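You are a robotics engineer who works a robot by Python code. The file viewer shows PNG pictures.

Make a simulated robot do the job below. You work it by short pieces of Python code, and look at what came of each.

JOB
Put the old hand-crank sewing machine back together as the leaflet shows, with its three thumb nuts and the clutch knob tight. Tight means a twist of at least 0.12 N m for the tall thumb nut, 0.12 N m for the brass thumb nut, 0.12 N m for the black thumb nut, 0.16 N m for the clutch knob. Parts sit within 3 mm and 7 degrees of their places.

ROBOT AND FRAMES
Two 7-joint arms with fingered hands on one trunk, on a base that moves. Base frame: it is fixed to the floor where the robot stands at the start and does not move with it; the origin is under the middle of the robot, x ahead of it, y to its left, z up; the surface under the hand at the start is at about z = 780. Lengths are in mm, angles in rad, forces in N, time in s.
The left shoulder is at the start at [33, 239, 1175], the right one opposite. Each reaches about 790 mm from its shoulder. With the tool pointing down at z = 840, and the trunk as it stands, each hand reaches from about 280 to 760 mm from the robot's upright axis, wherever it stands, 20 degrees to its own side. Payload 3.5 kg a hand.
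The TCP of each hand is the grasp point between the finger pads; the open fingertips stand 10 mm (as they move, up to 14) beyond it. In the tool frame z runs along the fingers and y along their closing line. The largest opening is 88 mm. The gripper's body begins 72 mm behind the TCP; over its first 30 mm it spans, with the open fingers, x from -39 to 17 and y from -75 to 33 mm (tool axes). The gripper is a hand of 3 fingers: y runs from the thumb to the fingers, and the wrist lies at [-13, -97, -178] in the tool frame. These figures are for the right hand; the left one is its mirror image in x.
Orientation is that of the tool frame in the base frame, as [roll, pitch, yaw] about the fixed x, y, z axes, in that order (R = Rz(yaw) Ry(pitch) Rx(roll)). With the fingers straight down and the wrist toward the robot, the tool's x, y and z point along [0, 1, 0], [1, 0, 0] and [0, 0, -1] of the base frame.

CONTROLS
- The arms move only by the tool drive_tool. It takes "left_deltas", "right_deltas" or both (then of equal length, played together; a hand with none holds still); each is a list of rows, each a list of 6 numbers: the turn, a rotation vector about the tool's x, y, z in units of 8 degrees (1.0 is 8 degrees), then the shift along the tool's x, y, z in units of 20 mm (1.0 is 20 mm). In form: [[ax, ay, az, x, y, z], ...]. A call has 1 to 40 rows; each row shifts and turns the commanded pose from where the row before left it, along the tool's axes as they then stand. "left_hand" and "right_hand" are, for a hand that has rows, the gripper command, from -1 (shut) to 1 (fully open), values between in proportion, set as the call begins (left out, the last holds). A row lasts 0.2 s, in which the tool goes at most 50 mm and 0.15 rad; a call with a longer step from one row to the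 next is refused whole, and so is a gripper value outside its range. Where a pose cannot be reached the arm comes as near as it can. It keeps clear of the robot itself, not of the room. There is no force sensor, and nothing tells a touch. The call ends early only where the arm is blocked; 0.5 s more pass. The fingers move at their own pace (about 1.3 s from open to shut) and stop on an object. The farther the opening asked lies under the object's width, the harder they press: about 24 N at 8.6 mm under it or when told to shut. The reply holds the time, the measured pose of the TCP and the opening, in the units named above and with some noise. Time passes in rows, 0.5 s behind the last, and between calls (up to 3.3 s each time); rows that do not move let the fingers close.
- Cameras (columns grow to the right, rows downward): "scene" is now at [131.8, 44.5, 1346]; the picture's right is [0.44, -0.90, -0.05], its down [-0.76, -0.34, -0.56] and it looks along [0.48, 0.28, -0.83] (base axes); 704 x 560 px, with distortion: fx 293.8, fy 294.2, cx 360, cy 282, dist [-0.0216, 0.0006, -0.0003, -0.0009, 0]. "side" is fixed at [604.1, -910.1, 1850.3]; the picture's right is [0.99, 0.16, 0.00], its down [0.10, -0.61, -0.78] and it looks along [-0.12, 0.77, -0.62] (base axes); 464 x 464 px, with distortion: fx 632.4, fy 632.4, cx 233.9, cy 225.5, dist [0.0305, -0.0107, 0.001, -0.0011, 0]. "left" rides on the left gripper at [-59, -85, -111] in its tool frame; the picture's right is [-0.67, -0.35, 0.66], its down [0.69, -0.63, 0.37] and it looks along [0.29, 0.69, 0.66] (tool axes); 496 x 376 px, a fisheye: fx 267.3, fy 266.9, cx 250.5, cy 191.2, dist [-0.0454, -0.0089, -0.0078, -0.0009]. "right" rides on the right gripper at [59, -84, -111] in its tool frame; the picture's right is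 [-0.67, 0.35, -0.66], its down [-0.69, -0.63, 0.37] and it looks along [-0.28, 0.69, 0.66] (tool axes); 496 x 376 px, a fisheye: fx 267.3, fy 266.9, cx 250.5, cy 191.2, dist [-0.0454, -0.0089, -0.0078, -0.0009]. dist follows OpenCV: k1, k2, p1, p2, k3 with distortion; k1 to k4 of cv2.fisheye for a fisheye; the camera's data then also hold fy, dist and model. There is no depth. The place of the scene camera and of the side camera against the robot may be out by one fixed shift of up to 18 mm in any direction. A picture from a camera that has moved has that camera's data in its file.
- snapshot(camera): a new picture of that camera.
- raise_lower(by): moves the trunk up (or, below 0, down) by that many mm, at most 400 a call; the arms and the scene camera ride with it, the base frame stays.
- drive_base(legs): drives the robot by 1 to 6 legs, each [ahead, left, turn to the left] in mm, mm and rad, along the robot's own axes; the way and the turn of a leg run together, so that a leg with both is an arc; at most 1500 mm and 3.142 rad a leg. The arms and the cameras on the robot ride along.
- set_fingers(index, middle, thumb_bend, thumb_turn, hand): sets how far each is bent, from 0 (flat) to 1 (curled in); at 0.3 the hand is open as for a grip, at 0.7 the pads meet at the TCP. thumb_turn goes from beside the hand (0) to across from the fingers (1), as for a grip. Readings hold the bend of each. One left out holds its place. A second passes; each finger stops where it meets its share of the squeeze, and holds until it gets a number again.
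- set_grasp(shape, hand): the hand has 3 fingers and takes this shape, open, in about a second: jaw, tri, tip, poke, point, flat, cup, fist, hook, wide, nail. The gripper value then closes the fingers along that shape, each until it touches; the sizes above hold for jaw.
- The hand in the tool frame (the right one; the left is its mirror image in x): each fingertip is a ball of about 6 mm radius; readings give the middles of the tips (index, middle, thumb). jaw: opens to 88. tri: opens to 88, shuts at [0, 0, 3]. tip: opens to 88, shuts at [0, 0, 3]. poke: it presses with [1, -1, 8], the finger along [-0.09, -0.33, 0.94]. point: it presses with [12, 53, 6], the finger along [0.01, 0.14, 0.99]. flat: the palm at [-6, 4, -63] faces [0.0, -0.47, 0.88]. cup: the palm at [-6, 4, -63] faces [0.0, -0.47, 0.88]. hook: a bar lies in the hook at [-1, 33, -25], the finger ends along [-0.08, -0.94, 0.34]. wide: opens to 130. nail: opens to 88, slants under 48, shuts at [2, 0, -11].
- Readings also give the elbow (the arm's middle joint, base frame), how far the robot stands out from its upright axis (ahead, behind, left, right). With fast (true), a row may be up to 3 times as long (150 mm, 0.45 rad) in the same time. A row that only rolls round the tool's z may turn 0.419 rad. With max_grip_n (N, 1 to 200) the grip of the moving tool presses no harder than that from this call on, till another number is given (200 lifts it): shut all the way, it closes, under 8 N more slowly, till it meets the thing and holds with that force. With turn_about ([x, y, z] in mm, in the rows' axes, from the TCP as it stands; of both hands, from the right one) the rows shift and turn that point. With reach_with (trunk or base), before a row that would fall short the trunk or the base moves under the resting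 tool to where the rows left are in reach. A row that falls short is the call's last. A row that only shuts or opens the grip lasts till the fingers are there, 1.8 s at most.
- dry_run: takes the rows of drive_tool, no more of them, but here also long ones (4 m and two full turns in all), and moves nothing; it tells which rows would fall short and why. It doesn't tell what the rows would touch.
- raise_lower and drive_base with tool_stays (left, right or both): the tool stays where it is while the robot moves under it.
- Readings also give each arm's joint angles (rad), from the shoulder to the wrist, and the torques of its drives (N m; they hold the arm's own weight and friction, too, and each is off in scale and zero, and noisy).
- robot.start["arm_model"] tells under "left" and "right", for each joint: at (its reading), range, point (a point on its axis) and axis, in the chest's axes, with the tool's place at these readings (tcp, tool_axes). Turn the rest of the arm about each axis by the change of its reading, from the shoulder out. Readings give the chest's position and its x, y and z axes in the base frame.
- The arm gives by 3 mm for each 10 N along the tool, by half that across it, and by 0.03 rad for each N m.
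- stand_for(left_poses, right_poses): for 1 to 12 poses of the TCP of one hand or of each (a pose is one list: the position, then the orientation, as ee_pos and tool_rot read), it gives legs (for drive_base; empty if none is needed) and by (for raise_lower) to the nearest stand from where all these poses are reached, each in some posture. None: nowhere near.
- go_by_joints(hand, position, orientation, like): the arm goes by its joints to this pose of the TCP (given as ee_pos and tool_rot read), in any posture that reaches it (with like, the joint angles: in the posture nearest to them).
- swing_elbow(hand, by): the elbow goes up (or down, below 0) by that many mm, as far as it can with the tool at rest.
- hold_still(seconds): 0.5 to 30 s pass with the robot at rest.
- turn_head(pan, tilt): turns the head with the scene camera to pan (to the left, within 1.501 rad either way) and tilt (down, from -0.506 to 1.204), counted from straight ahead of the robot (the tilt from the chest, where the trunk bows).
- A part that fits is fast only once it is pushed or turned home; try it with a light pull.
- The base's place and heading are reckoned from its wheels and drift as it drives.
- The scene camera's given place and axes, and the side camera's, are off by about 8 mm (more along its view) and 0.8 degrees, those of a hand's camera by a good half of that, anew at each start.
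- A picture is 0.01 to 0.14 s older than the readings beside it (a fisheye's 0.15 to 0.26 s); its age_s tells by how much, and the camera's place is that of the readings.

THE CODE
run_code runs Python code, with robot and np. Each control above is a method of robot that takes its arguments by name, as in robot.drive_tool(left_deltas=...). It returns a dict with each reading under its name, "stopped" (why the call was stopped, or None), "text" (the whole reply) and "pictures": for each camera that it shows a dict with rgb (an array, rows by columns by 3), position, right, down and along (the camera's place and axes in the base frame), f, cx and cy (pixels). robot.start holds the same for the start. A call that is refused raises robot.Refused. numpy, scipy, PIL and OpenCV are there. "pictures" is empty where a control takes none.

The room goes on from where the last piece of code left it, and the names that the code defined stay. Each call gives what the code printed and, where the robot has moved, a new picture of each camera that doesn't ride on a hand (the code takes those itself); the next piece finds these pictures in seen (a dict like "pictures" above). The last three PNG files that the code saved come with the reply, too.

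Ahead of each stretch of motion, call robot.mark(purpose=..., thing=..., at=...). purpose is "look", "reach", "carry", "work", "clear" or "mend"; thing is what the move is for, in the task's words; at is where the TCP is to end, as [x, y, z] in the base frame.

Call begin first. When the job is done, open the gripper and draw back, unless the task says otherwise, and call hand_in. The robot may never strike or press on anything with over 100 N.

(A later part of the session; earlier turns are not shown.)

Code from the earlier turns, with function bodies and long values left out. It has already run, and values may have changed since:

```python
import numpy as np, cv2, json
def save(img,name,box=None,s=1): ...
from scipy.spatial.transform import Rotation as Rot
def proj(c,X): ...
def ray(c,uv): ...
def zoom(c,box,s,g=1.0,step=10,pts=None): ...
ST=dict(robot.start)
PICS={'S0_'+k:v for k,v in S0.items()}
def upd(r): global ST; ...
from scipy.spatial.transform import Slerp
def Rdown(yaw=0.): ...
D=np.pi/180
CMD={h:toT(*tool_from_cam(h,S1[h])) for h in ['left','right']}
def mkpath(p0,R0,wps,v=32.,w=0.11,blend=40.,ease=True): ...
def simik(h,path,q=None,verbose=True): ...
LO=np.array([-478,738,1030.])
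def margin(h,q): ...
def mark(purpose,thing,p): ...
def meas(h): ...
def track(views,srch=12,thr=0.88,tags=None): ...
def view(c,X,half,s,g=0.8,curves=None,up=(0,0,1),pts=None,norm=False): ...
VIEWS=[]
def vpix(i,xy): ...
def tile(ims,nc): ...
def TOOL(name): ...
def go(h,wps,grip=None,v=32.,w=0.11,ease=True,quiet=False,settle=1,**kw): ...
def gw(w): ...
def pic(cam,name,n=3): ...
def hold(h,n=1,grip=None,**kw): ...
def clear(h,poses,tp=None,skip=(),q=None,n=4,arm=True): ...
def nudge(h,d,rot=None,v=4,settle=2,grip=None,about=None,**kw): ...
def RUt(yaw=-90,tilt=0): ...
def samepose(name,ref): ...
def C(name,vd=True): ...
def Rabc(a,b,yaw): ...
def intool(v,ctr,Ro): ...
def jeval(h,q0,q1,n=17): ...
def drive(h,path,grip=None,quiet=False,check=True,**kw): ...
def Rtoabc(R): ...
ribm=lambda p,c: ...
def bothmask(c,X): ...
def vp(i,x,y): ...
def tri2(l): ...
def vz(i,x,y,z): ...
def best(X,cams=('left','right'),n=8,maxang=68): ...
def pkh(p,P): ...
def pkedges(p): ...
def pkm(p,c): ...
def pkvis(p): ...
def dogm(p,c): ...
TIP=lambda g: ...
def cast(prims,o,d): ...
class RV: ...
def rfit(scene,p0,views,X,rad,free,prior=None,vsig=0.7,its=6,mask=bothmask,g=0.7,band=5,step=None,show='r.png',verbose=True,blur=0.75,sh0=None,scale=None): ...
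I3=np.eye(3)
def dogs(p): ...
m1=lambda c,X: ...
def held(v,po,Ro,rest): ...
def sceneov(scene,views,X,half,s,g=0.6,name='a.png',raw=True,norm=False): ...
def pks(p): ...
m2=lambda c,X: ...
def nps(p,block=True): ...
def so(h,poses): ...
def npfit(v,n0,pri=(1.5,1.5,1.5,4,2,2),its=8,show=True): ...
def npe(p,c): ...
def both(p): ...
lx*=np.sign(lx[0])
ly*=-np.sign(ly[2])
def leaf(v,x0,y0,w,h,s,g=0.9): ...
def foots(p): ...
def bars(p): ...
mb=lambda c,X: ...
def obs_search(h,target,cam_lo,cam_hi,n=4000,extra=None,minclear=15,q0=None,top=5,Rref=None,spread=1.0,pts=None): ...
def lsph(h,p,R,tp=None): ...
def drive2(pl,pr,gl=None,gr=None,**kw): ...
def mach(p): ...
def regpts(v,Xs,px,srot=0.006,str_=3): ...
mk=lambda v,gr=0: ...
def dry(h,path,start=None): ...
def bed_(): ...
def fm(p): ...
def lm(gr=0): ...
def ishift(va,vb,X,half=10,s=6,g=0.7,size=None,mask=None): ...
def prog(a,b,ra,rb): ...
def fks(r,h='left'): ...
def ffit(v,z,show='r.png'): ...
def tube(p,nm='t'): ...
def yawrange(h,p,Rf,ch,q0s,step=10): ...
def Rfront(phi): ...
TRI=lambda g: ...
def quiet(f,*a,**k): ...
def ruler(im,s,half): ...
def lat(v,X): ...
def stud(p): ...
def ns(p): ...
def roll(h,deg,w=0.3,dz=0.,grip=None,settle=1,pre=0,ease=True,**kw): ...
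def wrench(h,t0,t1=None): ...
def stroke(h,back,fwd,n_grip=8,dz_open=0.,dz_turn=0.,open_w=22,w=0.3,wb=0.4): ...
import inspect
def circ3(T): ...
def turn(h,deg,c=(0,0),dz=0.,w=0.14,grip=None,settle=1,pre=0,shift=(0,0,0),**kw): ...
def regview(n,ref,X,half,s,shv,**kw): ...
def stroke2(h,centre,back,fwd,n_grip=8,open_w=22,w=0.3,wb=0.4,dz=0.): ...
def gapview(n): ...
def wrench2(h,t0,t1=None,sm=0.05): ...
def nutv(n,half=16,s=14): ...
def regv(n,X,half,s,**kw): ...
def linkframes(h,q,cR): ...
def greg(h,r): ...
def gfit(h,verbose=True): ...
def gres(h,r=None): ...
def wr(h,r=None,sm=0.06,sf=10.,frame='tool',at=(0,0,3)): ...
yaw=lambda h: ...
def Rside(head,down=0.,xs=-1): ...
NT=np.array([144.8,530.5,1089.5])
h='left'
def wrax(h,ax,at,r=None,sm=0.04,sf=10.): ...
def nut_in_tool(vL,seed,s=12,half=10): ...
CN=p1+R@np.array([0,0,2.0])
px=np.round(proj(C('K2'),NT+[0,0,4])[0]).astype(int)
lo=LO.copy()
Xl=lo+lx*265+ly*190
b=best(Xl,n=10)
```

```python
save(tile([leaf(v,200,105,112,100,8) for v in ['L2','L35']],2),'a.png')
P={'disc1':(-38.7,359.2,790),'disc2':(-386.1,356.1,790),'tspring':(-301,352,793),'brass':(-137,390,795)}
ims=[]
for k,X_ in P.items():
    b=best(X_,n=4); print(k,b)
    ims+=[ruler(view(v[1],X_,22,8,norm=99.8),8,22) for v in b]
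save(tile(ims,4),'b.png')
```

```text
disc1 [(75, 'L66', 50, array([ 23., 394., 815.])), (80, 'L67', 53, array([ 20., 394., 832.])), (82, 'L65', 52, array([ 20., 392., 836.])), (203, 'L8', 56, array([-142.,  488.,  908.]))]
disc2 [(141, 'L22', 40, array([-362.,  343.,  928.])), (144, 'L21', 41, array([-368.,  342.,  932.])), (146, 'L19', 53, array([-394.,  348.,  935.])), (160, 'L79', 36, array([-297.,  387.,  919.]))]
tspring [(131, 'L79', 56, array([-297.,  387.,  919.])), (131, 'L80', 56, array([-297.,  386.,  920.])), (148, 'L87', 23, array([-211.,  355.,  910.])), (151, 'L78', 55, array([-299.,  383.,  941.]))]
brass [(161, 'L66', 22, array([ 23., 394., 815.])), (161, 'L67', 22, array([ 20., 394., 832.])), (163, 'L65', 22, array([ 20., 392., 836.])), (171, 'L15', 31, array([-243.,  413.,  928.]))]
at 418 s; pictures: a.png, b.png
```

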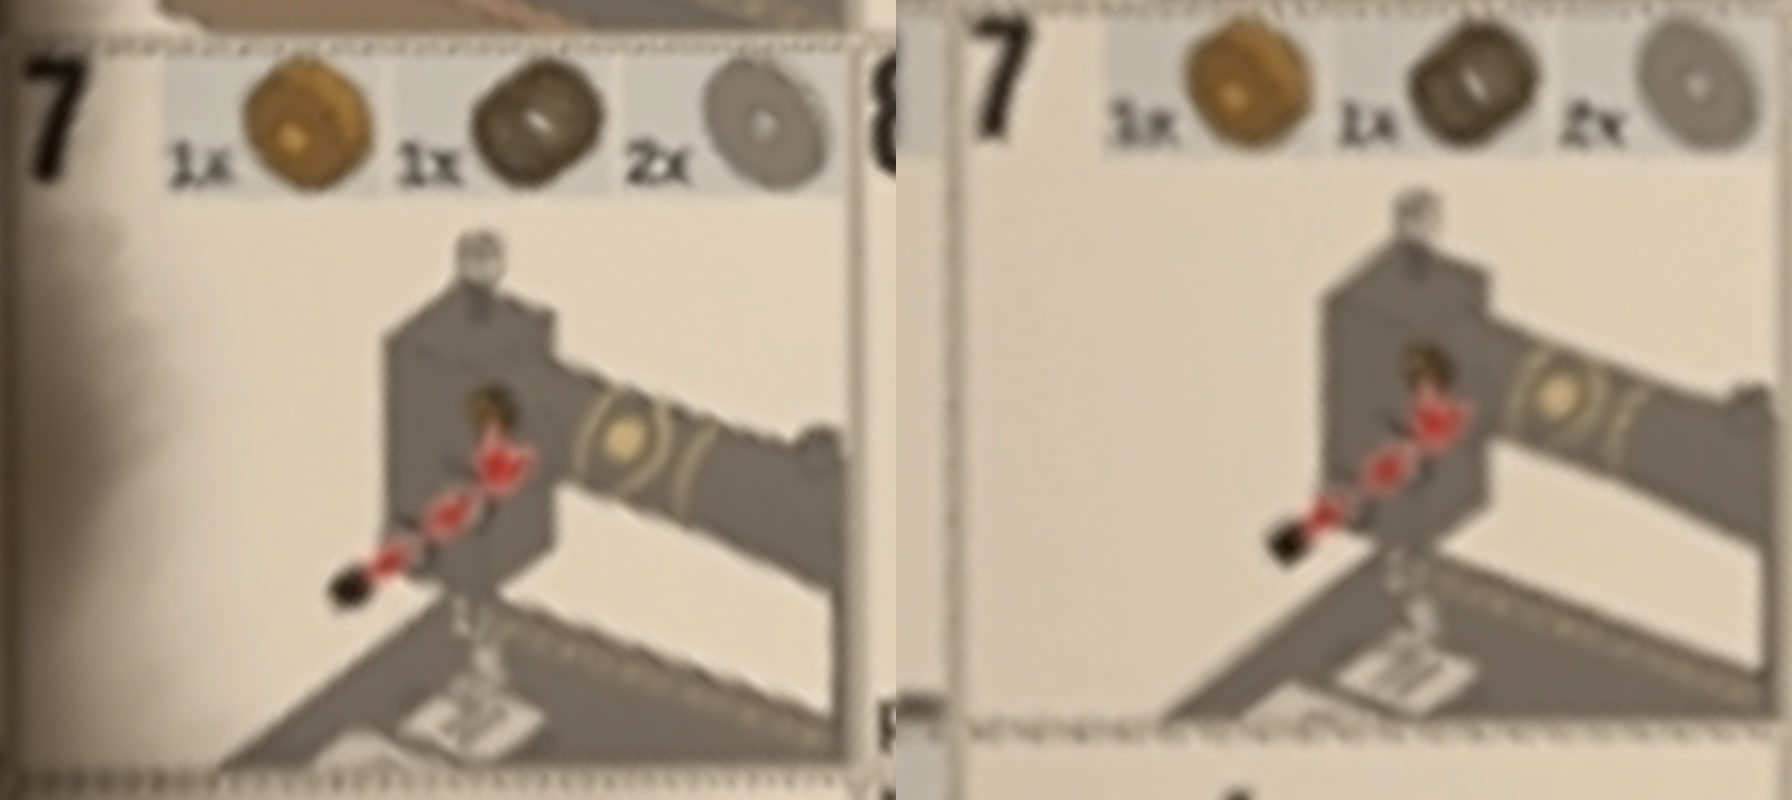

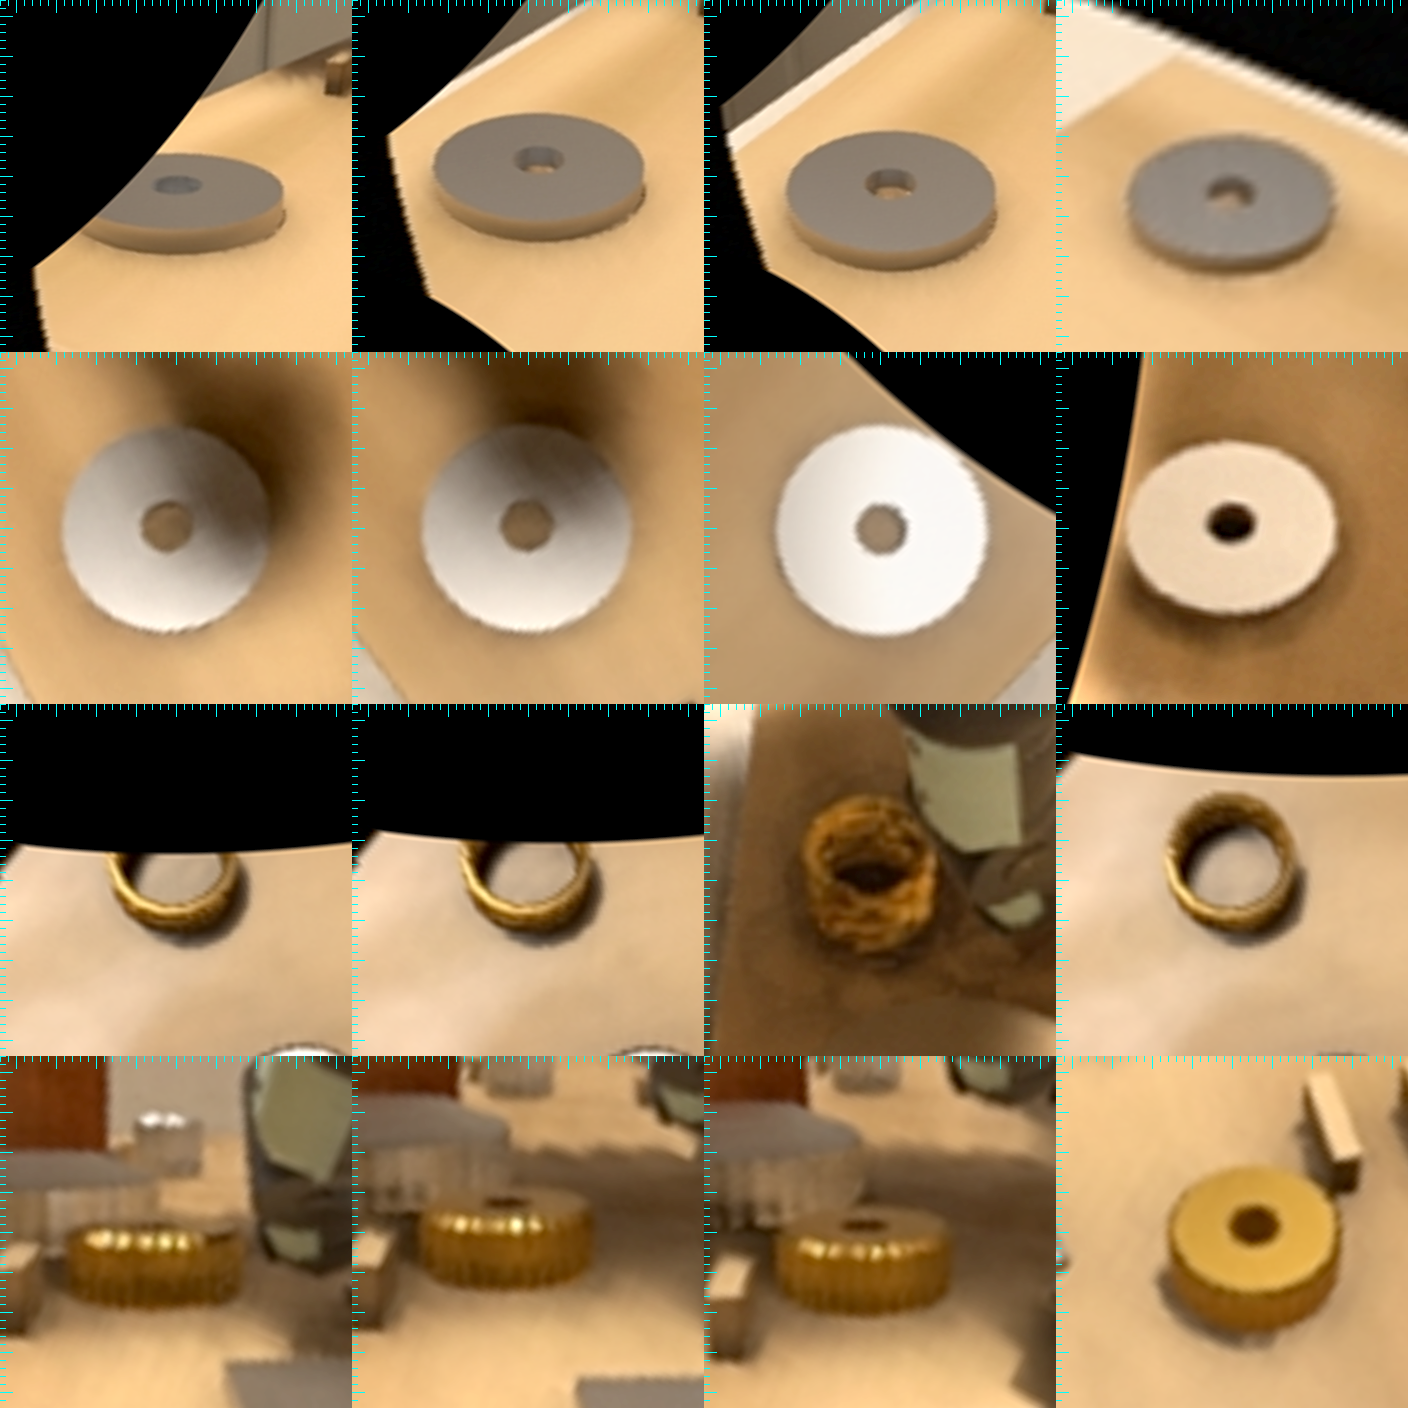

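```python
print(Rfront(90),RUt(-90,0),Rdown(0))
STUD=np.array([196.5,463.4,1025.]); D1=np.array([-38.7,359.2,789.])
p0,R0=CMD[h]
for yw in (-90,-60,-30,0):
    Rg=Rdown(yw*D); Ra=Rside(5,25,-1)
    path=mkpath(p0,R0,[(p0-R0[:,2]*25+[0,0,10],R0),(np.array([70,470,1090.]),Ra),(D1+[0,0,90],Rg),(D1+[0,0,15],Rg)],v=35,w=0.12)
    s=simik(h,path,verbose=False); q=s[-1][0]
    print('yaw',yw,len(path),all(o[1] for o in s),q.round(2),'mg %.2f'%min(margin(h,o[0]).min() for o in s),'elb',s[-1][2][3].round(),dry(h,path[:40]))
    for phi in (30,60,90,120,150):
        p2=mkpath(D1,Rg,[(D1+[0,0,60],Rg),(STUD+[0,-50,0],Rfront(phi)),(STUD+[0,35,0],None)],v=35,w=0.12); s2=simik(h,p2,q,verbose=False)
        print('    phi',phi,len(p2),all(o[1] for o in s2),s2[-1][0].round(2),'mg %.2f'%min(margin(h,o[0]).min() for o in s2),'min|q6| %.2f'%min(abs(o[0][5]) for o in s2),'elb',s2[-1][2][3].round(),'wr',s2[-1][2][5].round())
```

```text
[[-0.  1.  0.]
 [ 0.  0.  1.]
 [ 1.  0.  0.]] [[-0.  1.  0.]
 [ 1.  0.  0.]
 [ 0.  0. -1.]] [[-1. -0.  0.]
 [ 0.  1.  0.]
 [-0.  0. -1.]]
yaw -90 31 True [ 1.67  0.98 -2.31  2.06  0.28  0.02  0.86] mg 0.14 elb [-295.  342. 1219.] every row is in reach
    phi 30 22 True [ 0.95  0.26 -1.37  1.71 -0.85 -1.57  1.61] mg 0.03 min|q6| 0.02 elb [-149.  309.  977.] wr [137. 321. 948.]
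    phi 60 20 True [ 1.6   0.35 -1.9   1.9  -0.03 -1.94  1.66] mg 0.03 min|q6| 0.02 elb [-122.  388. 1150.] wr [106. 321. 988.]
    phi 90 20 True [ 1.8   0.39 -1.94  2.01  0.2  -1.68  1.17] mg 0.03 min|q6| 0.02 elb [-116.  389. 1215.] wr [ 100.  321. 1038.]
    phi 120 20 True [ 2.24  0.24 -2.14  2.02  0.6  -1.4   0.96] mg 0.09 min|q6| 0.02 elb [ -36.  344. 1325.] wr [ 119.  321. 1084.]
    phi 150 22 True [ 2.72 -0.12 -2.36  1.91  0.86 -0.8   0.67] mg 0.10 min|q6| 0.01 elb [  76.  226. 1374.] wr [ 159.  321. 1115.]
yaw -60 28 True [ 1.13  1.18 -1.7   2.24  0.62 -0.61  0.95] mg 0.12 elb [-369.  273. 1133.] every row is in reach
    phi 30 20 True [ 0.1  -0.37 -0.57  1.67  0.08  0.36 -1.29] mg 0.03 min|q6| 0.16 elb [-15.  82. 896.] wr [137. 321. 948.]
    phi 60 20 True [ 0.32 -0.06 -0.73  1.87 -0.87 -0.37 -0.09] mg 0.03 min|q6| 0.37 elb [-97. 147. 882.] wr [106. 321. 988.]
    phi 90 20 False [ 2.29  0.05 -2.36  1.99  0.57 -1.82  1.88] mg 0.03 min|q6| 0.61 elb [  13.  327. 1312.] wr [ 100.  321. 1038.]
    phi 120 22 True [ 1.92  0.4  -1.87  2.03  0.56 -1.48  0.57] mg 0.04 min|q6| 0.61 elb [-106.  383. 1253.] wr [ 119.  321. 1085.]
    phi 150 24 True [ 2.05  0.31 -1.84  1.93  1.03 -1.46  0.04] mg 0.09 min|q6| 0.61 elb [ -68.  369. 1285.] wr [ 159.  321. 1115.]
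yaw -30 26 True [ 0.17  0.74 -0.65  2.32  0.74 -1.46  0.91] mg 0.03 elb [-327.  113.  938.] every row is in reach
    phi 30 20 True [ 0.3  -0.13 -0.76  1.69 -1.94 -0.59  1.43] mg 0.03 min|q6| 0.27 elb [-76. 138. 883.] wr [137. 321. 948.]
    phi 60 20 True [ 0.58  0.18 -0.96  1.89 -0.89 -0.76  0.43] mg 0.03 min|q6| 0.76 elb [-154.  226.  910.] wr [106. 321. 988.]
    phi 90 22 True [ 1.13  0.44 -1.33  2.02 -0.12 -1.3   0.3 ] mg 0.03 min|q6| 1.30 elb [-187.  346. 1036.] wr [ 100.  321. 1038.]
    phi 120 24 True [ 1.47  0.45 -1.47  2.03  0.48 -1.53  0.07] mg 0.04 min|q6| 1.44 elb [-158.  384. 1130.] wr [ 119.  321. 1085.]
    phi 150 27 True [ 1.49  0.33 -1.36  1.93  0.92 -1.85 -0.36] mg 0.07 min|q6| 1.43 elb [-121.  384. 1128.] wr [ 159.  321. 1115.]
yaw 0 25 False [-0.2  -0.08 -0.36  2.31  0.21 -1.68  0.67] mg 0.03 elb [-105.   -0.  878.] every row is in reach
    phi 30 20 True [ 0.6   0.12 -1.04  1.7  -1.33 -1.05  1.38] mg 0.08 min|q6| 1.05 elb [-132.  225.  910.] wr [137. 321. 948.]
    phi 60 22 True [ 0.77  0.3  -1.14  1.89 -0.78 -1.02  0.67] mg 0.08 min|q6| 1.02 elb [-175.  275.  947.] wr [106. 321. 988.]
    phi 90 24 True [ 0.95  0.38 -1.17  2.01 -0.16 -1.19  0.06] mg 0.09 min|q6| 1.19 elb [-184.  316.  991.] wr [ 100.  321. 1038.]
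    phi 120 27 True [ 1.03  0.31 -1.09  2.02  0.35 -1.51 -0.46] mg 0.09 min|q6| 1.51 elb [-157.  331. 1006.] wr [ 119.  321. 1085.]
    phi 150 30 True [ 1.03  0.12 -0.98  1.92  0.65 -1.98 -0.83] mg 0.10 min|q6| 1.65 elb [-103.  324.  997.] wr [ 159.  321. 1115.]
at 418 s; pictures: scene, side
```

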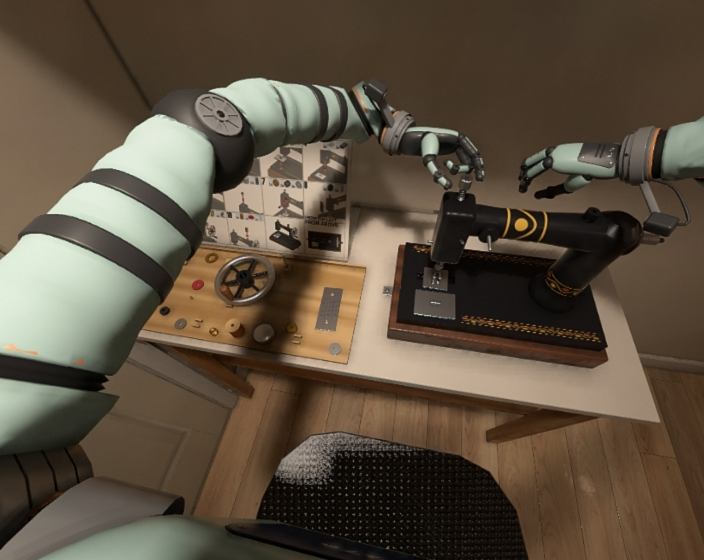

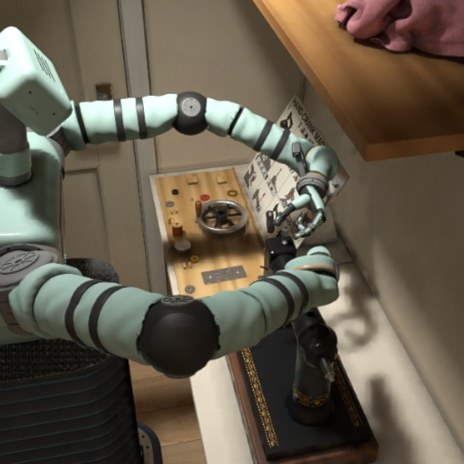

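```python
def slerp(Ra,Rb,t): return Slerp([0,1],Rot.from_matrix(np.array([Ra,Rb])))(t).as_matrix()
NAIL=lambda g:[[-2,g/2,-10.5],[7,-2.4,-48],[-2,-g/2,-10.5]]
def info(path,q=None,tp=None,skip=()):
    s=simik(h,path,q,verbose=False); mg=np.array([margin(h,o[0]) for o in s]); i,j=np.unravel_index(mg.argmin(),mg.shape)
    print(len(path),'ok',all(o[1] for o in s),s[-1][0].round(2),'mg %.2f (row %d, q%d)'%(mg.min(),i,j+1),'min|q6| %.2f'%min(abs(o[0][5]) for o in s),'elb',s[-1][2][3].round())
    if tp is not None: clear(h,path,tp=tp,skip=skip,q=q)
    return s[-1][0]
Rg=Rdown(-50*D); pr_=p0-R0[:,2]*22+[0,0,14]
pa=mkpath(p0,R0,[(pr_,slerp(R0,Rside(0,25,-1),0.12))],v=14,w=0.1)
pb=mkpath(*pa[-1],[(np.array([70,505,1095.]),Rside(0,25,-1)),(np.array([-20,400,920.]),slerp(Rside(0,25,-1),Rg,0.85)),(D1+[0,0,22],Rg)],v=38,w=0.13)
q=info(pa,tp=TIP(50),skip=('topstud',)); q=info(pb,q,tp=NAIL(60))
for phi in (90,110,130):
    pc=mkpath(D1,Rg,[(D1+[0,0,25],Rg,8),(np.array([40,405,930.]),slerp(Rg,Rfront(phi),0.3)),(STUD+[0,-15,0],Rfront(phi))],v=35,w=0.11); info(pc,q,tp=NAIL(35))
```

```text
5 ok True [ 1.82  0.51 -2.08  0.81  0.12  1.61  2.18] mg 0.49 (row 4, q3) min|q6| 1.61 elb [-149.  388. 1228.]
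clear: [('head', (27.3, 'index', 0)), ('arm', (40.3, 'index', 0)), ('pinhi', (49.3, 'thumb', 0)), ('tenboss', (61.6, 'index', 0))] | IK fail [] q end [ 1.822  0.507 -2.079  0.81   0.118  1.606  2.179] mg 0.49
22 ok True [ 1.12  1.18 -1.7   2.3   0.52 -0.78  1.27] mg 0.17 (row 18, q4) min|q6| 0.05 elb [-369.  272. 1131.]
clear: [('tray', (27.5, 'index', 21)), ('table', (32.5, 'index', 21)), ('topstud', (39.5, 'index', 2)), ('head', (47.9, 'middle', 2))] | IK fail [] q end [ 1.123  1.179 -1.697  2.299  0.52  -0.783  1.267] mg 0.17
21 ok True [ 1.67  0.38 -1.83  2.14  0.24 -1.86  1.06] mg 0.05 (row 8, q4) min|q6| 0.76 elb [-123.  390. 1175.]
clear: [('tray', (7.5, 'index', 0)), ('table', (12.5, 'index', 0)), ('tenstud', (22.5, 'index', 19)), ('guide', (31.4, 'thumb', 20))] | IK fail [] q end [ 1.667  0.379 -1.833  2.141  0.242 -1.855  1.057] mg 0.05
22 ok True [ 1.86  0.36 -1.86  2.16  0.54 -1.77  0.83] mg 0.07 (row 8, q4) min|q6| 0.76 elb [ -99.  386. 1231.]
clear: [('tray', (7.6, 'index', 0)), ('table', (12.6, 'index', 0)), ('tenstud', (23.1, 'index', 20)), ('guide', (34.5, 'thumb', 20))] | IK fail [] q end [ 1.857  0.356 -1.856  2.162  0.54  -1.766  0.833] mg 0.07
24 ok True [ 2.02  0.31 -1.86  2.13  0.83 -1.66  0.56] mg 0.10 (row 8, q4) min|q6| 0.76 elb [ -70.  372. 1276.]
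clear: [('tray', (7.5, 'index', 0)), ('table', (12.5, 'index', 0)), ('tenstud', (23.3, 'thumb', 23)), ('guide', (36.6, 'thumb', 21))] | IK fail [] q end [ 2.022  0.309 -1.859  2.132  0.833 -1.655  0.561] mg 0.10
at 418 s; pictures: none, as the robot has not moved
```

```python
mark('clear','tall thumb nut',pa[-1][0]); drive(h,pa,quiet=True)
mark('reach','tension disc',D1+[0,0,8]); upd(robot.set_grasp(shape='nail',hand='left'))
pb=mkpath(*CMD[h],[(np.array([70,505,1095.]),Rside(0,25,-1)),(np.array([-25,395,910.]),slerp(Rside(0,25,-1),Rg,0.88)),(D1+[0,0,45],Rg),(D1+[0,0,9],Rg,18)],v=38,w=0.13)
drive(h,pb+[pb[-1]],grip=gw(37))
print(ST['left_fingertips'],wr(h))
pic('left','L107')
save(ruler(view('L107',D1+[0,0,6],36,10,norm=99.8),10,36),'a.png')
```

```text
left t 426.2 pos [-36.957 358.691 796.5  ] err [ 1.743 -0.509 -1.5  ] rot err deg [-0.022  0.026  0.222] w 38.0 q [1.101, 1.154, -1.7, 2.283, 0.487, -0.799, 1.292] elb [-368.  273. 1118.] chest z 1172.2
[[-0.7, 24.5, -12.0], [7.0, -3.2, -40.3], [-0.7, -25.1, -11.5]] (array([-0.4, -0. , -0.7]), array([-0.02 ,  0.012, -0.   ]), 0.059)
at 426 s; pictures: scene, side, a.png
```

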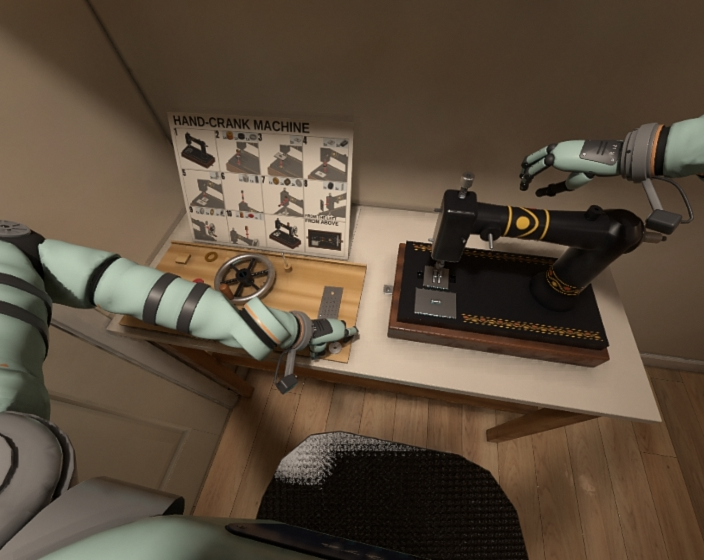

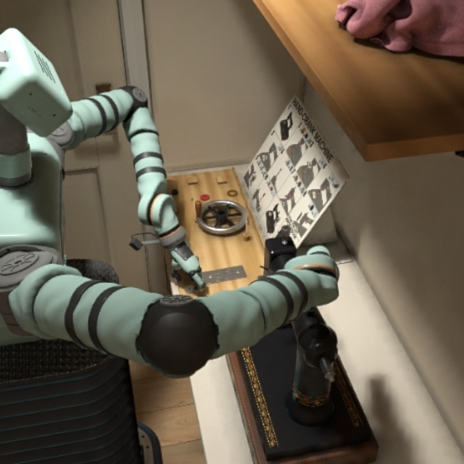

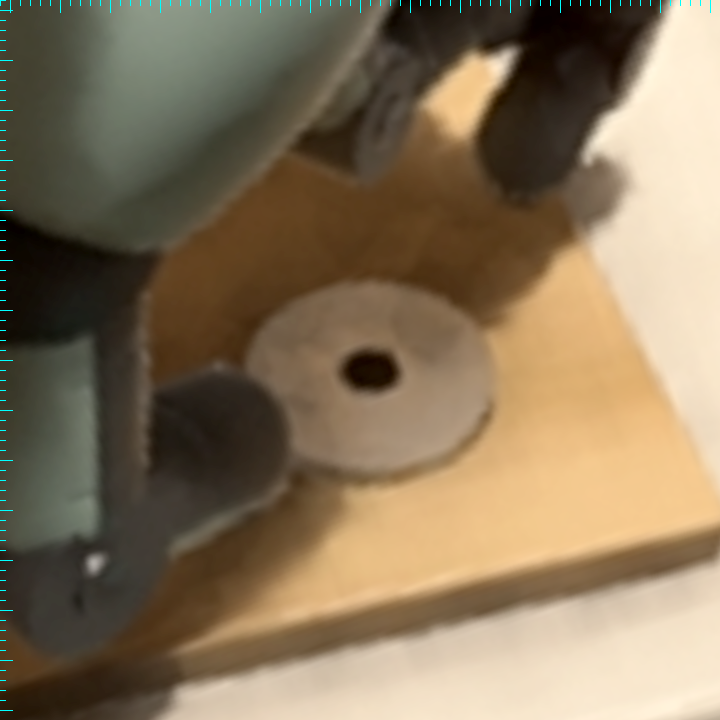

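```python
pd=rfit(tube,[-38.7,359.2,787.5,0,0,13,2.8,3.2],['L65','L67','L8'],D1,18,[0,1,2,5,6,7],vsig=0.7,blur=0.6,mask=lm(1),show=None)
DISC=pd[5:8].copy()
pd2=rfit(tube,pd,['L107'],D1,18,[0,1,2],prior=[5,5,2,1,1,1,1,1],vsig=0,blur=0.6,mask=lm(1))
print(intool('L107',pd2[:3]+[0,0,DISC[1]/2],I3)[0],TOOL('L107')[0],CMD[h][0])
```

```text
rfit [-39.678 360.004 787.071   0.      0.     13.049   1.335   3.184] 
  sd [0.407 0.407 0.41  0.022 0.05  0.04 ] last step 0.26 sig [np.float64(4.4), np.float64(7.9), np.float64(5.1)] sh [[-0.4, -0.3, -0.5], [0.9, 0.2, -0.1], [-0.5, 0.1, 0.6]]
rfit [-39.342 359.696 788.184   0.      0.     13.049   1.335   3.184] 
  sd [0.159 0.382 0.451] last step 0.54 sig [np.float64(13.4)] sh 
[ 2.902 -1.263  7.44 ] [-36.506 358.306 796.295] [-38.7 359.2 798. ]
at 426 s; pictures: r.png
```

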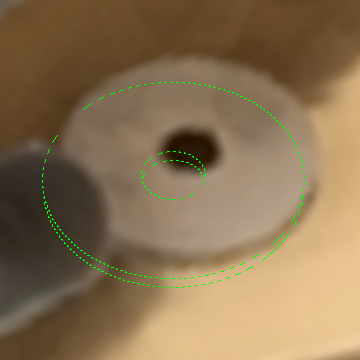

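```python
def onplane(i,xy,z):
    c=VIEWS[i][0]; d=ray(c,vpix(i,xy))[0]; return c['position']+d*(z-c['position'][2])/d[2]
pd=rfit(tube,[-39,359.4,787.5,0,0,13,2.8,3.2],['L67'],D1,18,[0,1,2,6,7],prior=[5,5,5,1,1,1,.5,1],vsig=0,blur=0.6,mask=lm(1),its=12,show='a.png')
view('L107',D1+[0,0,6],36,10); s0=onplane(len(VIEWS)-1,(371,370),790.3); print(s0)
pd2=rfit(tube,[s0[0],s0[1],787.5,0,0,13.05,2.8,3.2],['L107'],s0,18,[0,1,2],prior=[5,5,2,1,1,1,1,1],vsig=0,blur=0.6,mask=lm(1),its=10)
print(intool('L107',pd2[:3]+[0,0,1.4],I3)[0],TOOL('L107')[0],CMD[h][0])
```

```text
rfit [-40.788 360.027 786.299   0.      0.     13.      2.003   7.244] 
  sd [0.121 0.07  0.207 0.188 0.096] last step 0.27 sig [np.float64(7.1)] sh 
[-36.874 361.759 790.3  ]
rfit [-37.147 361.689 787.61    0.      0.     13.05    2.8     3.2  ] 
  sd [0.084 0.233 0.271] last step 0.03 sig [np.float64(8.3)] sh 
[3.005 1.7   7.28 ] [-36.506 358.306 796.295] [-38.7 359.2 798. ]
at 426 s; pictures: a.png, r.png
```

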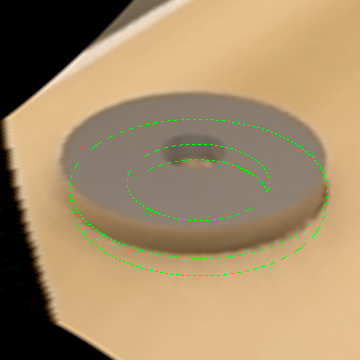

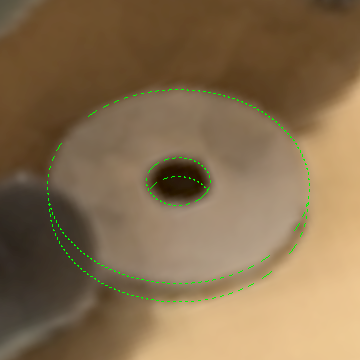

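```python
p,R=TOOL('L107'); T=np.array(ST['left_fingertips'])@R.T+p
def ballcurves(v,T,r=5.3):
    c=C(v); out=[]
    for t in T:
        a=t-c['position']; a/=np.linalg.norm(a); e=np.cross(a,[0,0,1.]); e/=np.linalg.norm(e); f=np.cross(a,e); an=np.linspace(0,2*np.pi,40)
        out.append(t+r*(np.outer(np.cos(an),e)+np.outer(np.sin(an),f)))
    return out
save(view('L107',D1+[0,0,12],36,10,g=0.5,curves=ballcurves('L107',T[[0,2]])),'a.png')
```

```text
at 426 s; pictures: a.png
```

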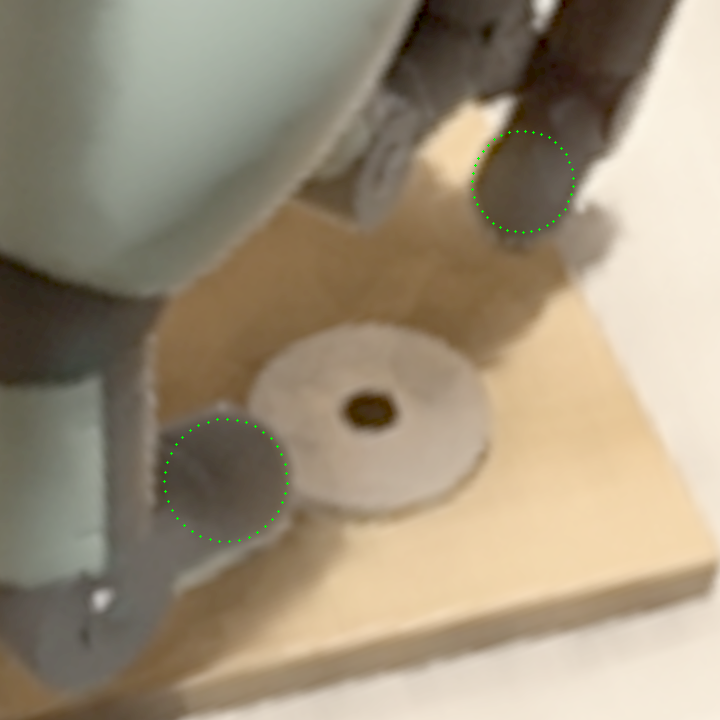

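```python
p,R=CMD[h]; pt=p+R@np.array([3.8,1.7,0])
mark('reach','tension disc',pt-[0,0,15])
go(h,[(pt-[0,0,6],R),(pt-[0,0,12],R)],v=6,settle=1)
def locdisc(v,seed,free=(0,1,2),show='r.png',**kw):
    q=rfit(tube,[seed[0],seed[1],seed[2],0,0,13.05,2.9,3.2],[v],np.array(seed)+[0,0,2],18,list(free),prior=[5,5,1.5,5,5,1,1,1],vsig=0,blur=0.6,mask=lm(1),its=12,show=show,**kw)
    return q,intool(v,q[:3]+Rabc(q[3],q[4],0)[:,2]*1.45,I3)[0]
pic('left','L108'); q,it_=locdisc('L108',pd2[:3]); print(it_,wr(h),ST['left_fingertips'])
```

```text
left t 427.4 pos [-39.699 363.347 783.2  ] err [ 0.141  0.143 -2.8  ] rot err deg [-0.022 -0.063  0.279] w 38.0 q [1.079, 1.14, -1.698, 2.238, 0.461, -0.763, 1.276] elb [-365.  273. 1110.] chest z 1172.2
rfit [-38.754 360.58  785.444   0.      0.     13.05    2.9     3.2  ] 
  sd [0.077 0.227 0.245] last step 0.31 sig [np.float64(8.6)] sh 
[-2.217  0.475 -2.792] (array([0.1, 0.9, 2.1]), array([-0.004, -0.033,  0.088]), 0.059) [[-0.7, 24.5, -12.0], [7.0, -3.2, -40.3], [-0.7, -25.1, -11.5]]
at 427 s; pictures: scene, side, r.png
```

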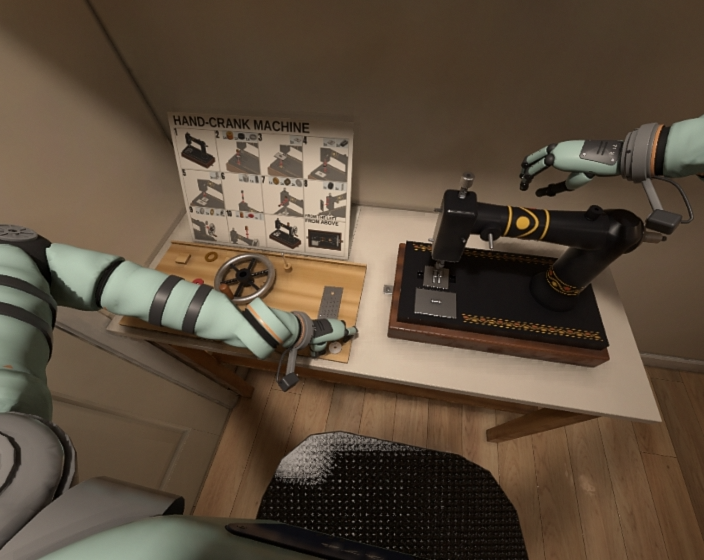

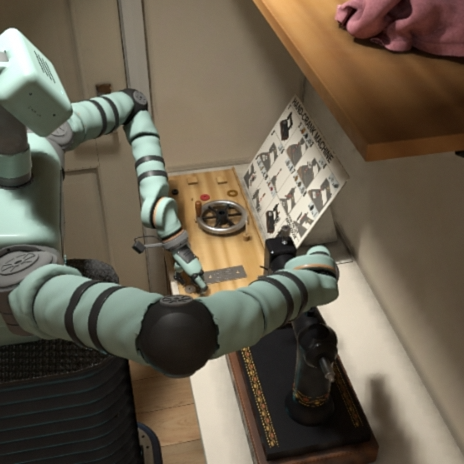

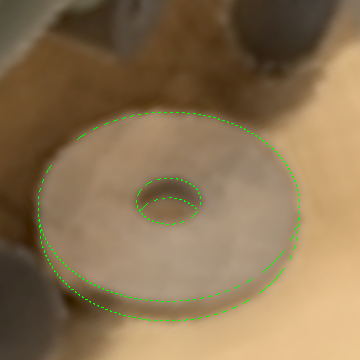

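```python
def gd(h,dirv,dist,step=1.5,thr=2.0,side=(0,0,0),verbose=True):
    dirv=np.array(dirv,float); dirv/=np.linalg.norm(dirv); s=0; side=np.array(side,float)
    while s<dist-1e-6:
        st=min(step,dist-s); s+=st
        r=nudge(h,dirv*st+side,v=max(step,1)*1.5,settle=0,quiet=True); side=side*0; F=wr(h,frame='table',sm=0.03)[0]
        if verbose: print('  s %.1f'%s,'cmd',CMD[h][0].round(1),'err',(meas(h)[0]-CMD[h][0]).round(1),'F',F,ST[h+'_fingertips'][0],ST[h+'_fingertips'][2])
        if -F@dirv>thr or r['stopped']: return True
    return False
gd(h,[0,0,-1],6,1.5,thr=2.0,side=R@np.array([-0.6,0,0]))
pic('left','L109'); q,it_=locdisc('L109',q[:3]); print(it_)
save(view('L109',q[:3],30,10,g=0.6),'a.png')
```

```text
s 1.5 cmd [-39.5 362.7 784.5] err [ 0.1 -1.4 -0.9] F [ 0.6  0.8 -0.3] [-0.7, 24.5, -12.0] [-0.7, -25.1, -11.5]
  s 3.0 cmd [-39.5 362.7 783. ] err [ 0.2 -1.3  0.3] F [-0.8 -0.1  4.3] [-1.2, 24.0, -11.2] [-0.7, -25.1, -11.5]
rfit [-38.124 360.254 786.86    0.      0.     13.05    2.9     3.2  ] 
  sd [0.069 0.223 0.235] last step 0.02 sig [np.float64(9.2)] sh 
[-1.814  0.739 -5.617]
at 428 s; pictures: scene, side, r.png, a.png
```

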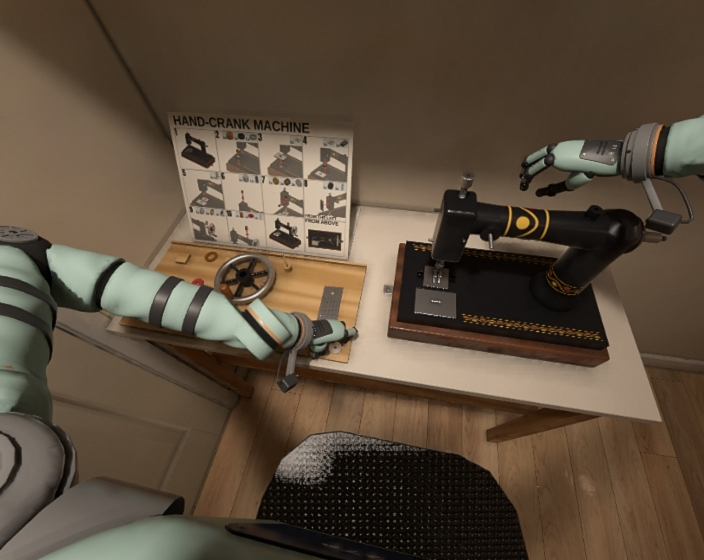

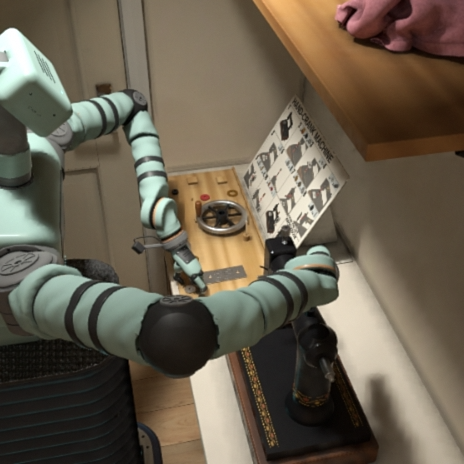

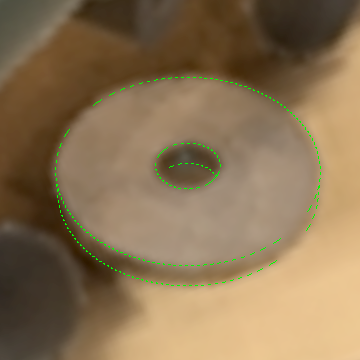

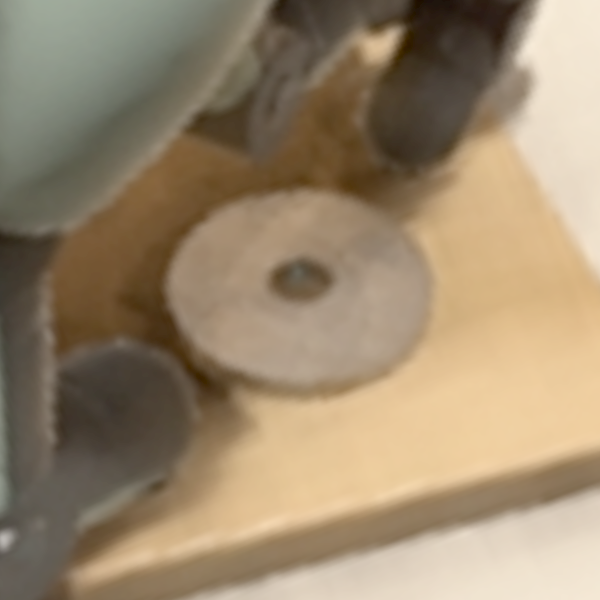

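```python
p,R=CMD[h]
drive(h,[(p+[0,0,0.3],R)]*4,grip=-1,max_grip_n=5); print(ST['left_fingertips'],wr(h,frame='table'))
pic('left','L110'); q,it_=locdisc('L110',q[:3],free=(0,1,2,3,4)); print(it_)
save(view('L110',q[:3],30,10,g=0.6),'a.png')
```

```text
left t 430.1 pos [-38.984 361.264 783.9  ] err [ 0.471 -1.48   0.6  ] rot err deg [ 0.022 -0.026  0.164] w 18.9 q [1.073, 1.138, -1.696, 2.238, 0.459, -0.766, 1.276] elb [-363.  270. 1111.] chest z 1172.2
[[-1.5, 14.1, -10.6], [7.1, -2.7, -43.4], [-2.0, -18.3, -10.7]] (array([-0.4,  0.3,  3.4]), array([0.009, 0.003, 0.005]), 0.059)
rfit [-39.359 359.266 785.348  -2.91    2.441  13.05    2.9     3.2  ] 
  sd [0.226 0.523 0.547 0.583 1.006] last step 1.19 sig [np.float64(10.7)] sh 
[-1.341 -0.836 -5.634]
at 430 s; pictures: scene, side, r.png, a.png
```

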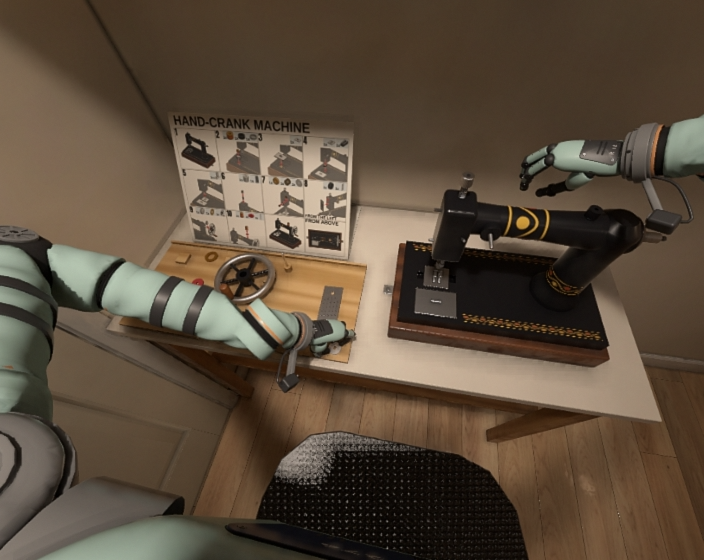

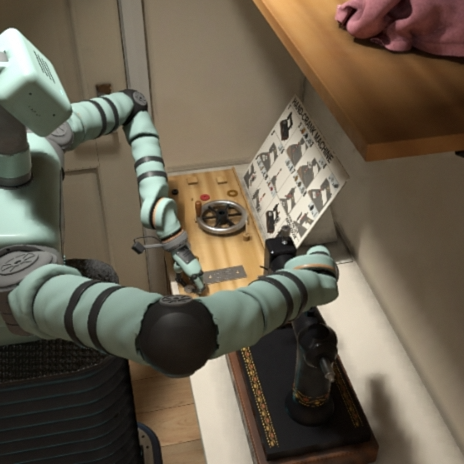

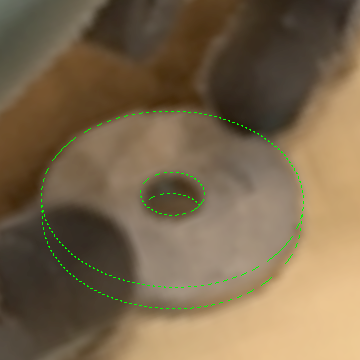

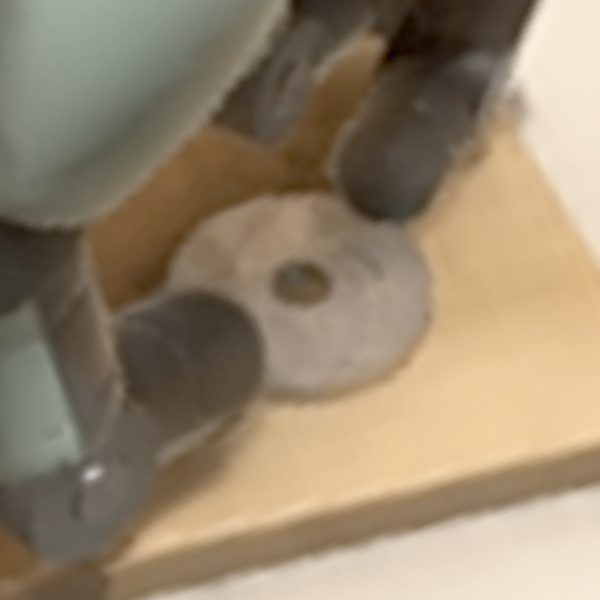

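```python
mark('carry','tension disc',STUD+[0,-8,0])
p,R=CMD[h]
drive(h,[(p+[0,0,z],R) for z in (4,12,20,28)]); print(ST['left_fingertips'],wr(h,frame='table'))
pic('left','L111'); pL,RL=TOOL('L111'); q,it_=locdisc('L111',pL+RL@np.array([-1.5,-1.5,-5.2]),free=(0,1,2,3,4)); print(it_)
save(view('L111',q[:3],30,10,g=0.6),'a.png')
```

```text
left t 431.2 pos [-39.687 361.954 810.8  ] err [-0.232 -0.79  -0.5  ] rot err deg [-0.059  0.07   0.164] w 18.1 q [1.15, 1.176, -1.719, 2.297, 0.518, -0.784, 1.288] elb [-368.  273. 1135.] chest z 1174.2
[[-1.5, 14.1, -10.6], [7.4, -3.0, -47.9], [-2.0, -18.3, -10.7]] (array([-0.3, -0.3,  0.9]), array([-0.016,  0.027, -0.085]), 0.059)
rfit [-42.088 357.479 816.407   2.783   2.436  13.05    2.9     3.2  ] 
  sd [0.17  0.377 0.43  0.54  0.754] last step 0.28 sig [np.float64(14.1)] sh 
[-3.471 -4.196 -7.857]
at 431 s; pictures: scene, side, r.png, a.png
```

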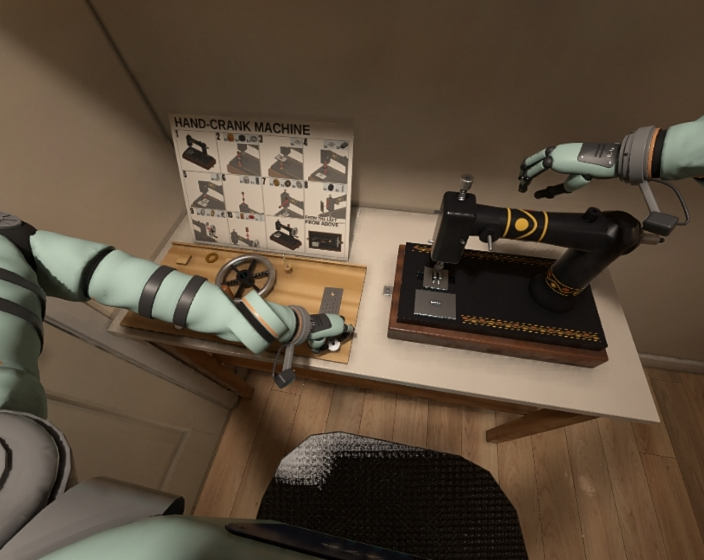

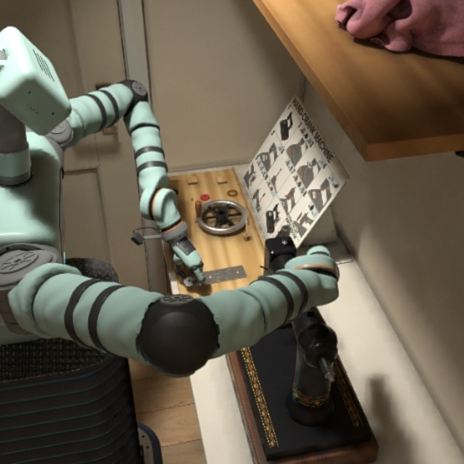

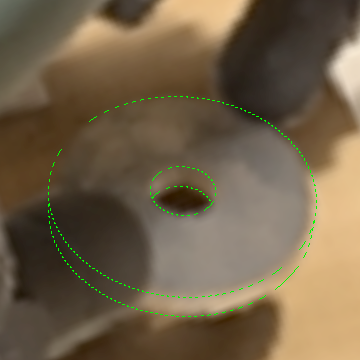

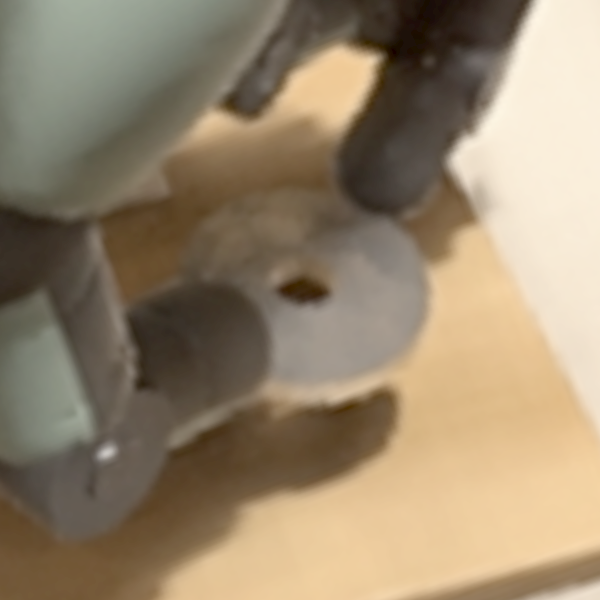

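```python
RF=Rfront(110); po=np.array([-2.3,-2.1,-5.5]); Pt=STUD+[0,-7,0]-RF@po
pc=mkpath(*CMD[h],[(np.array([45,420,930.]),slerp(Rg,RF,0.3)),(Pt+[-25,-22,-8],slerp(Rg,RF,0.92)),(Pt,RF,16)],v=32,w=0.1)
info(pc,tp=NAIL(35)); print(dry(h,pc))
```

```text
21 ok True [ 1.89  0.36 -1.88  2.12  0.52 -1.69  0.84] mg 0.13 (row 4, q4) min|q6| 0.80 elb [ -97.  383. 1242.]
clear: [('tenstud', (11.5, 'thumb', 20)), ('guide', (23.9, 'thumb', 20)), ('tenboss', (32.6, 'thumb', 20)), ('tray', (33.4, 'thumb', 0))] | IK fail [] q end [ 1.894  0.358 -1.881  2.119  0.519 -1.69   0.838] mg 0.13
every row is in reach
at 431 s; pictures: scene, side
```

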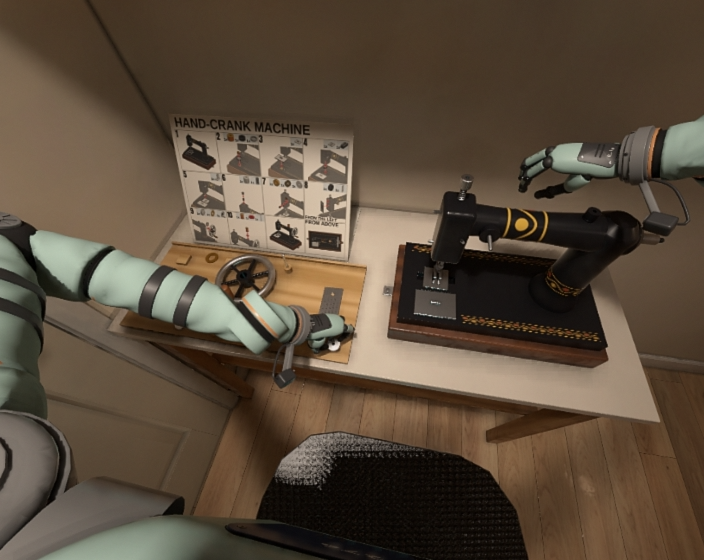

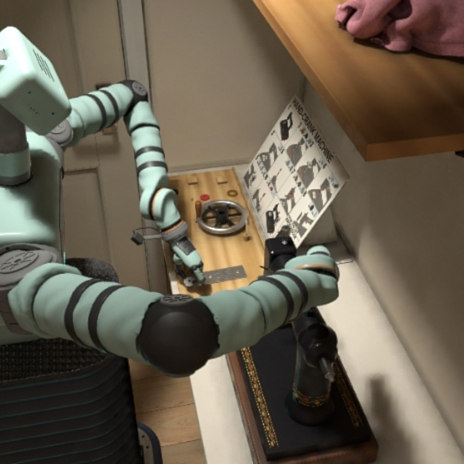

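```python
drive(h,pc+[pc[-1]]); print(ST['left_fingertips'])
pic('left','L112'); pic('right','R79'); samepose('R79','R52')
save(tile([ruler(view(n,STUD,32,10,norm=99.5),10,32) for n in ['R79','L112']],2),'a.png')
```

```text
left t 436.8 pos [ 197.702  461.377 1024.9  ] err [-1.558 -0.523 -1.543] rot err deg [-0.258 -0.075  0.194] w 0.0 q [1.894, 0.358, -1.876, 2.129, 0.534, -1.707, 0.841] elb [ -97.  383. 1243.] chest z 1174.8
[[-3.0, 1.8, -10.4], [6.8, -1.9, -47.5], [-1.7, -6.6, -12.3]]
at 437 s; pictures: scene, side, a.png
```

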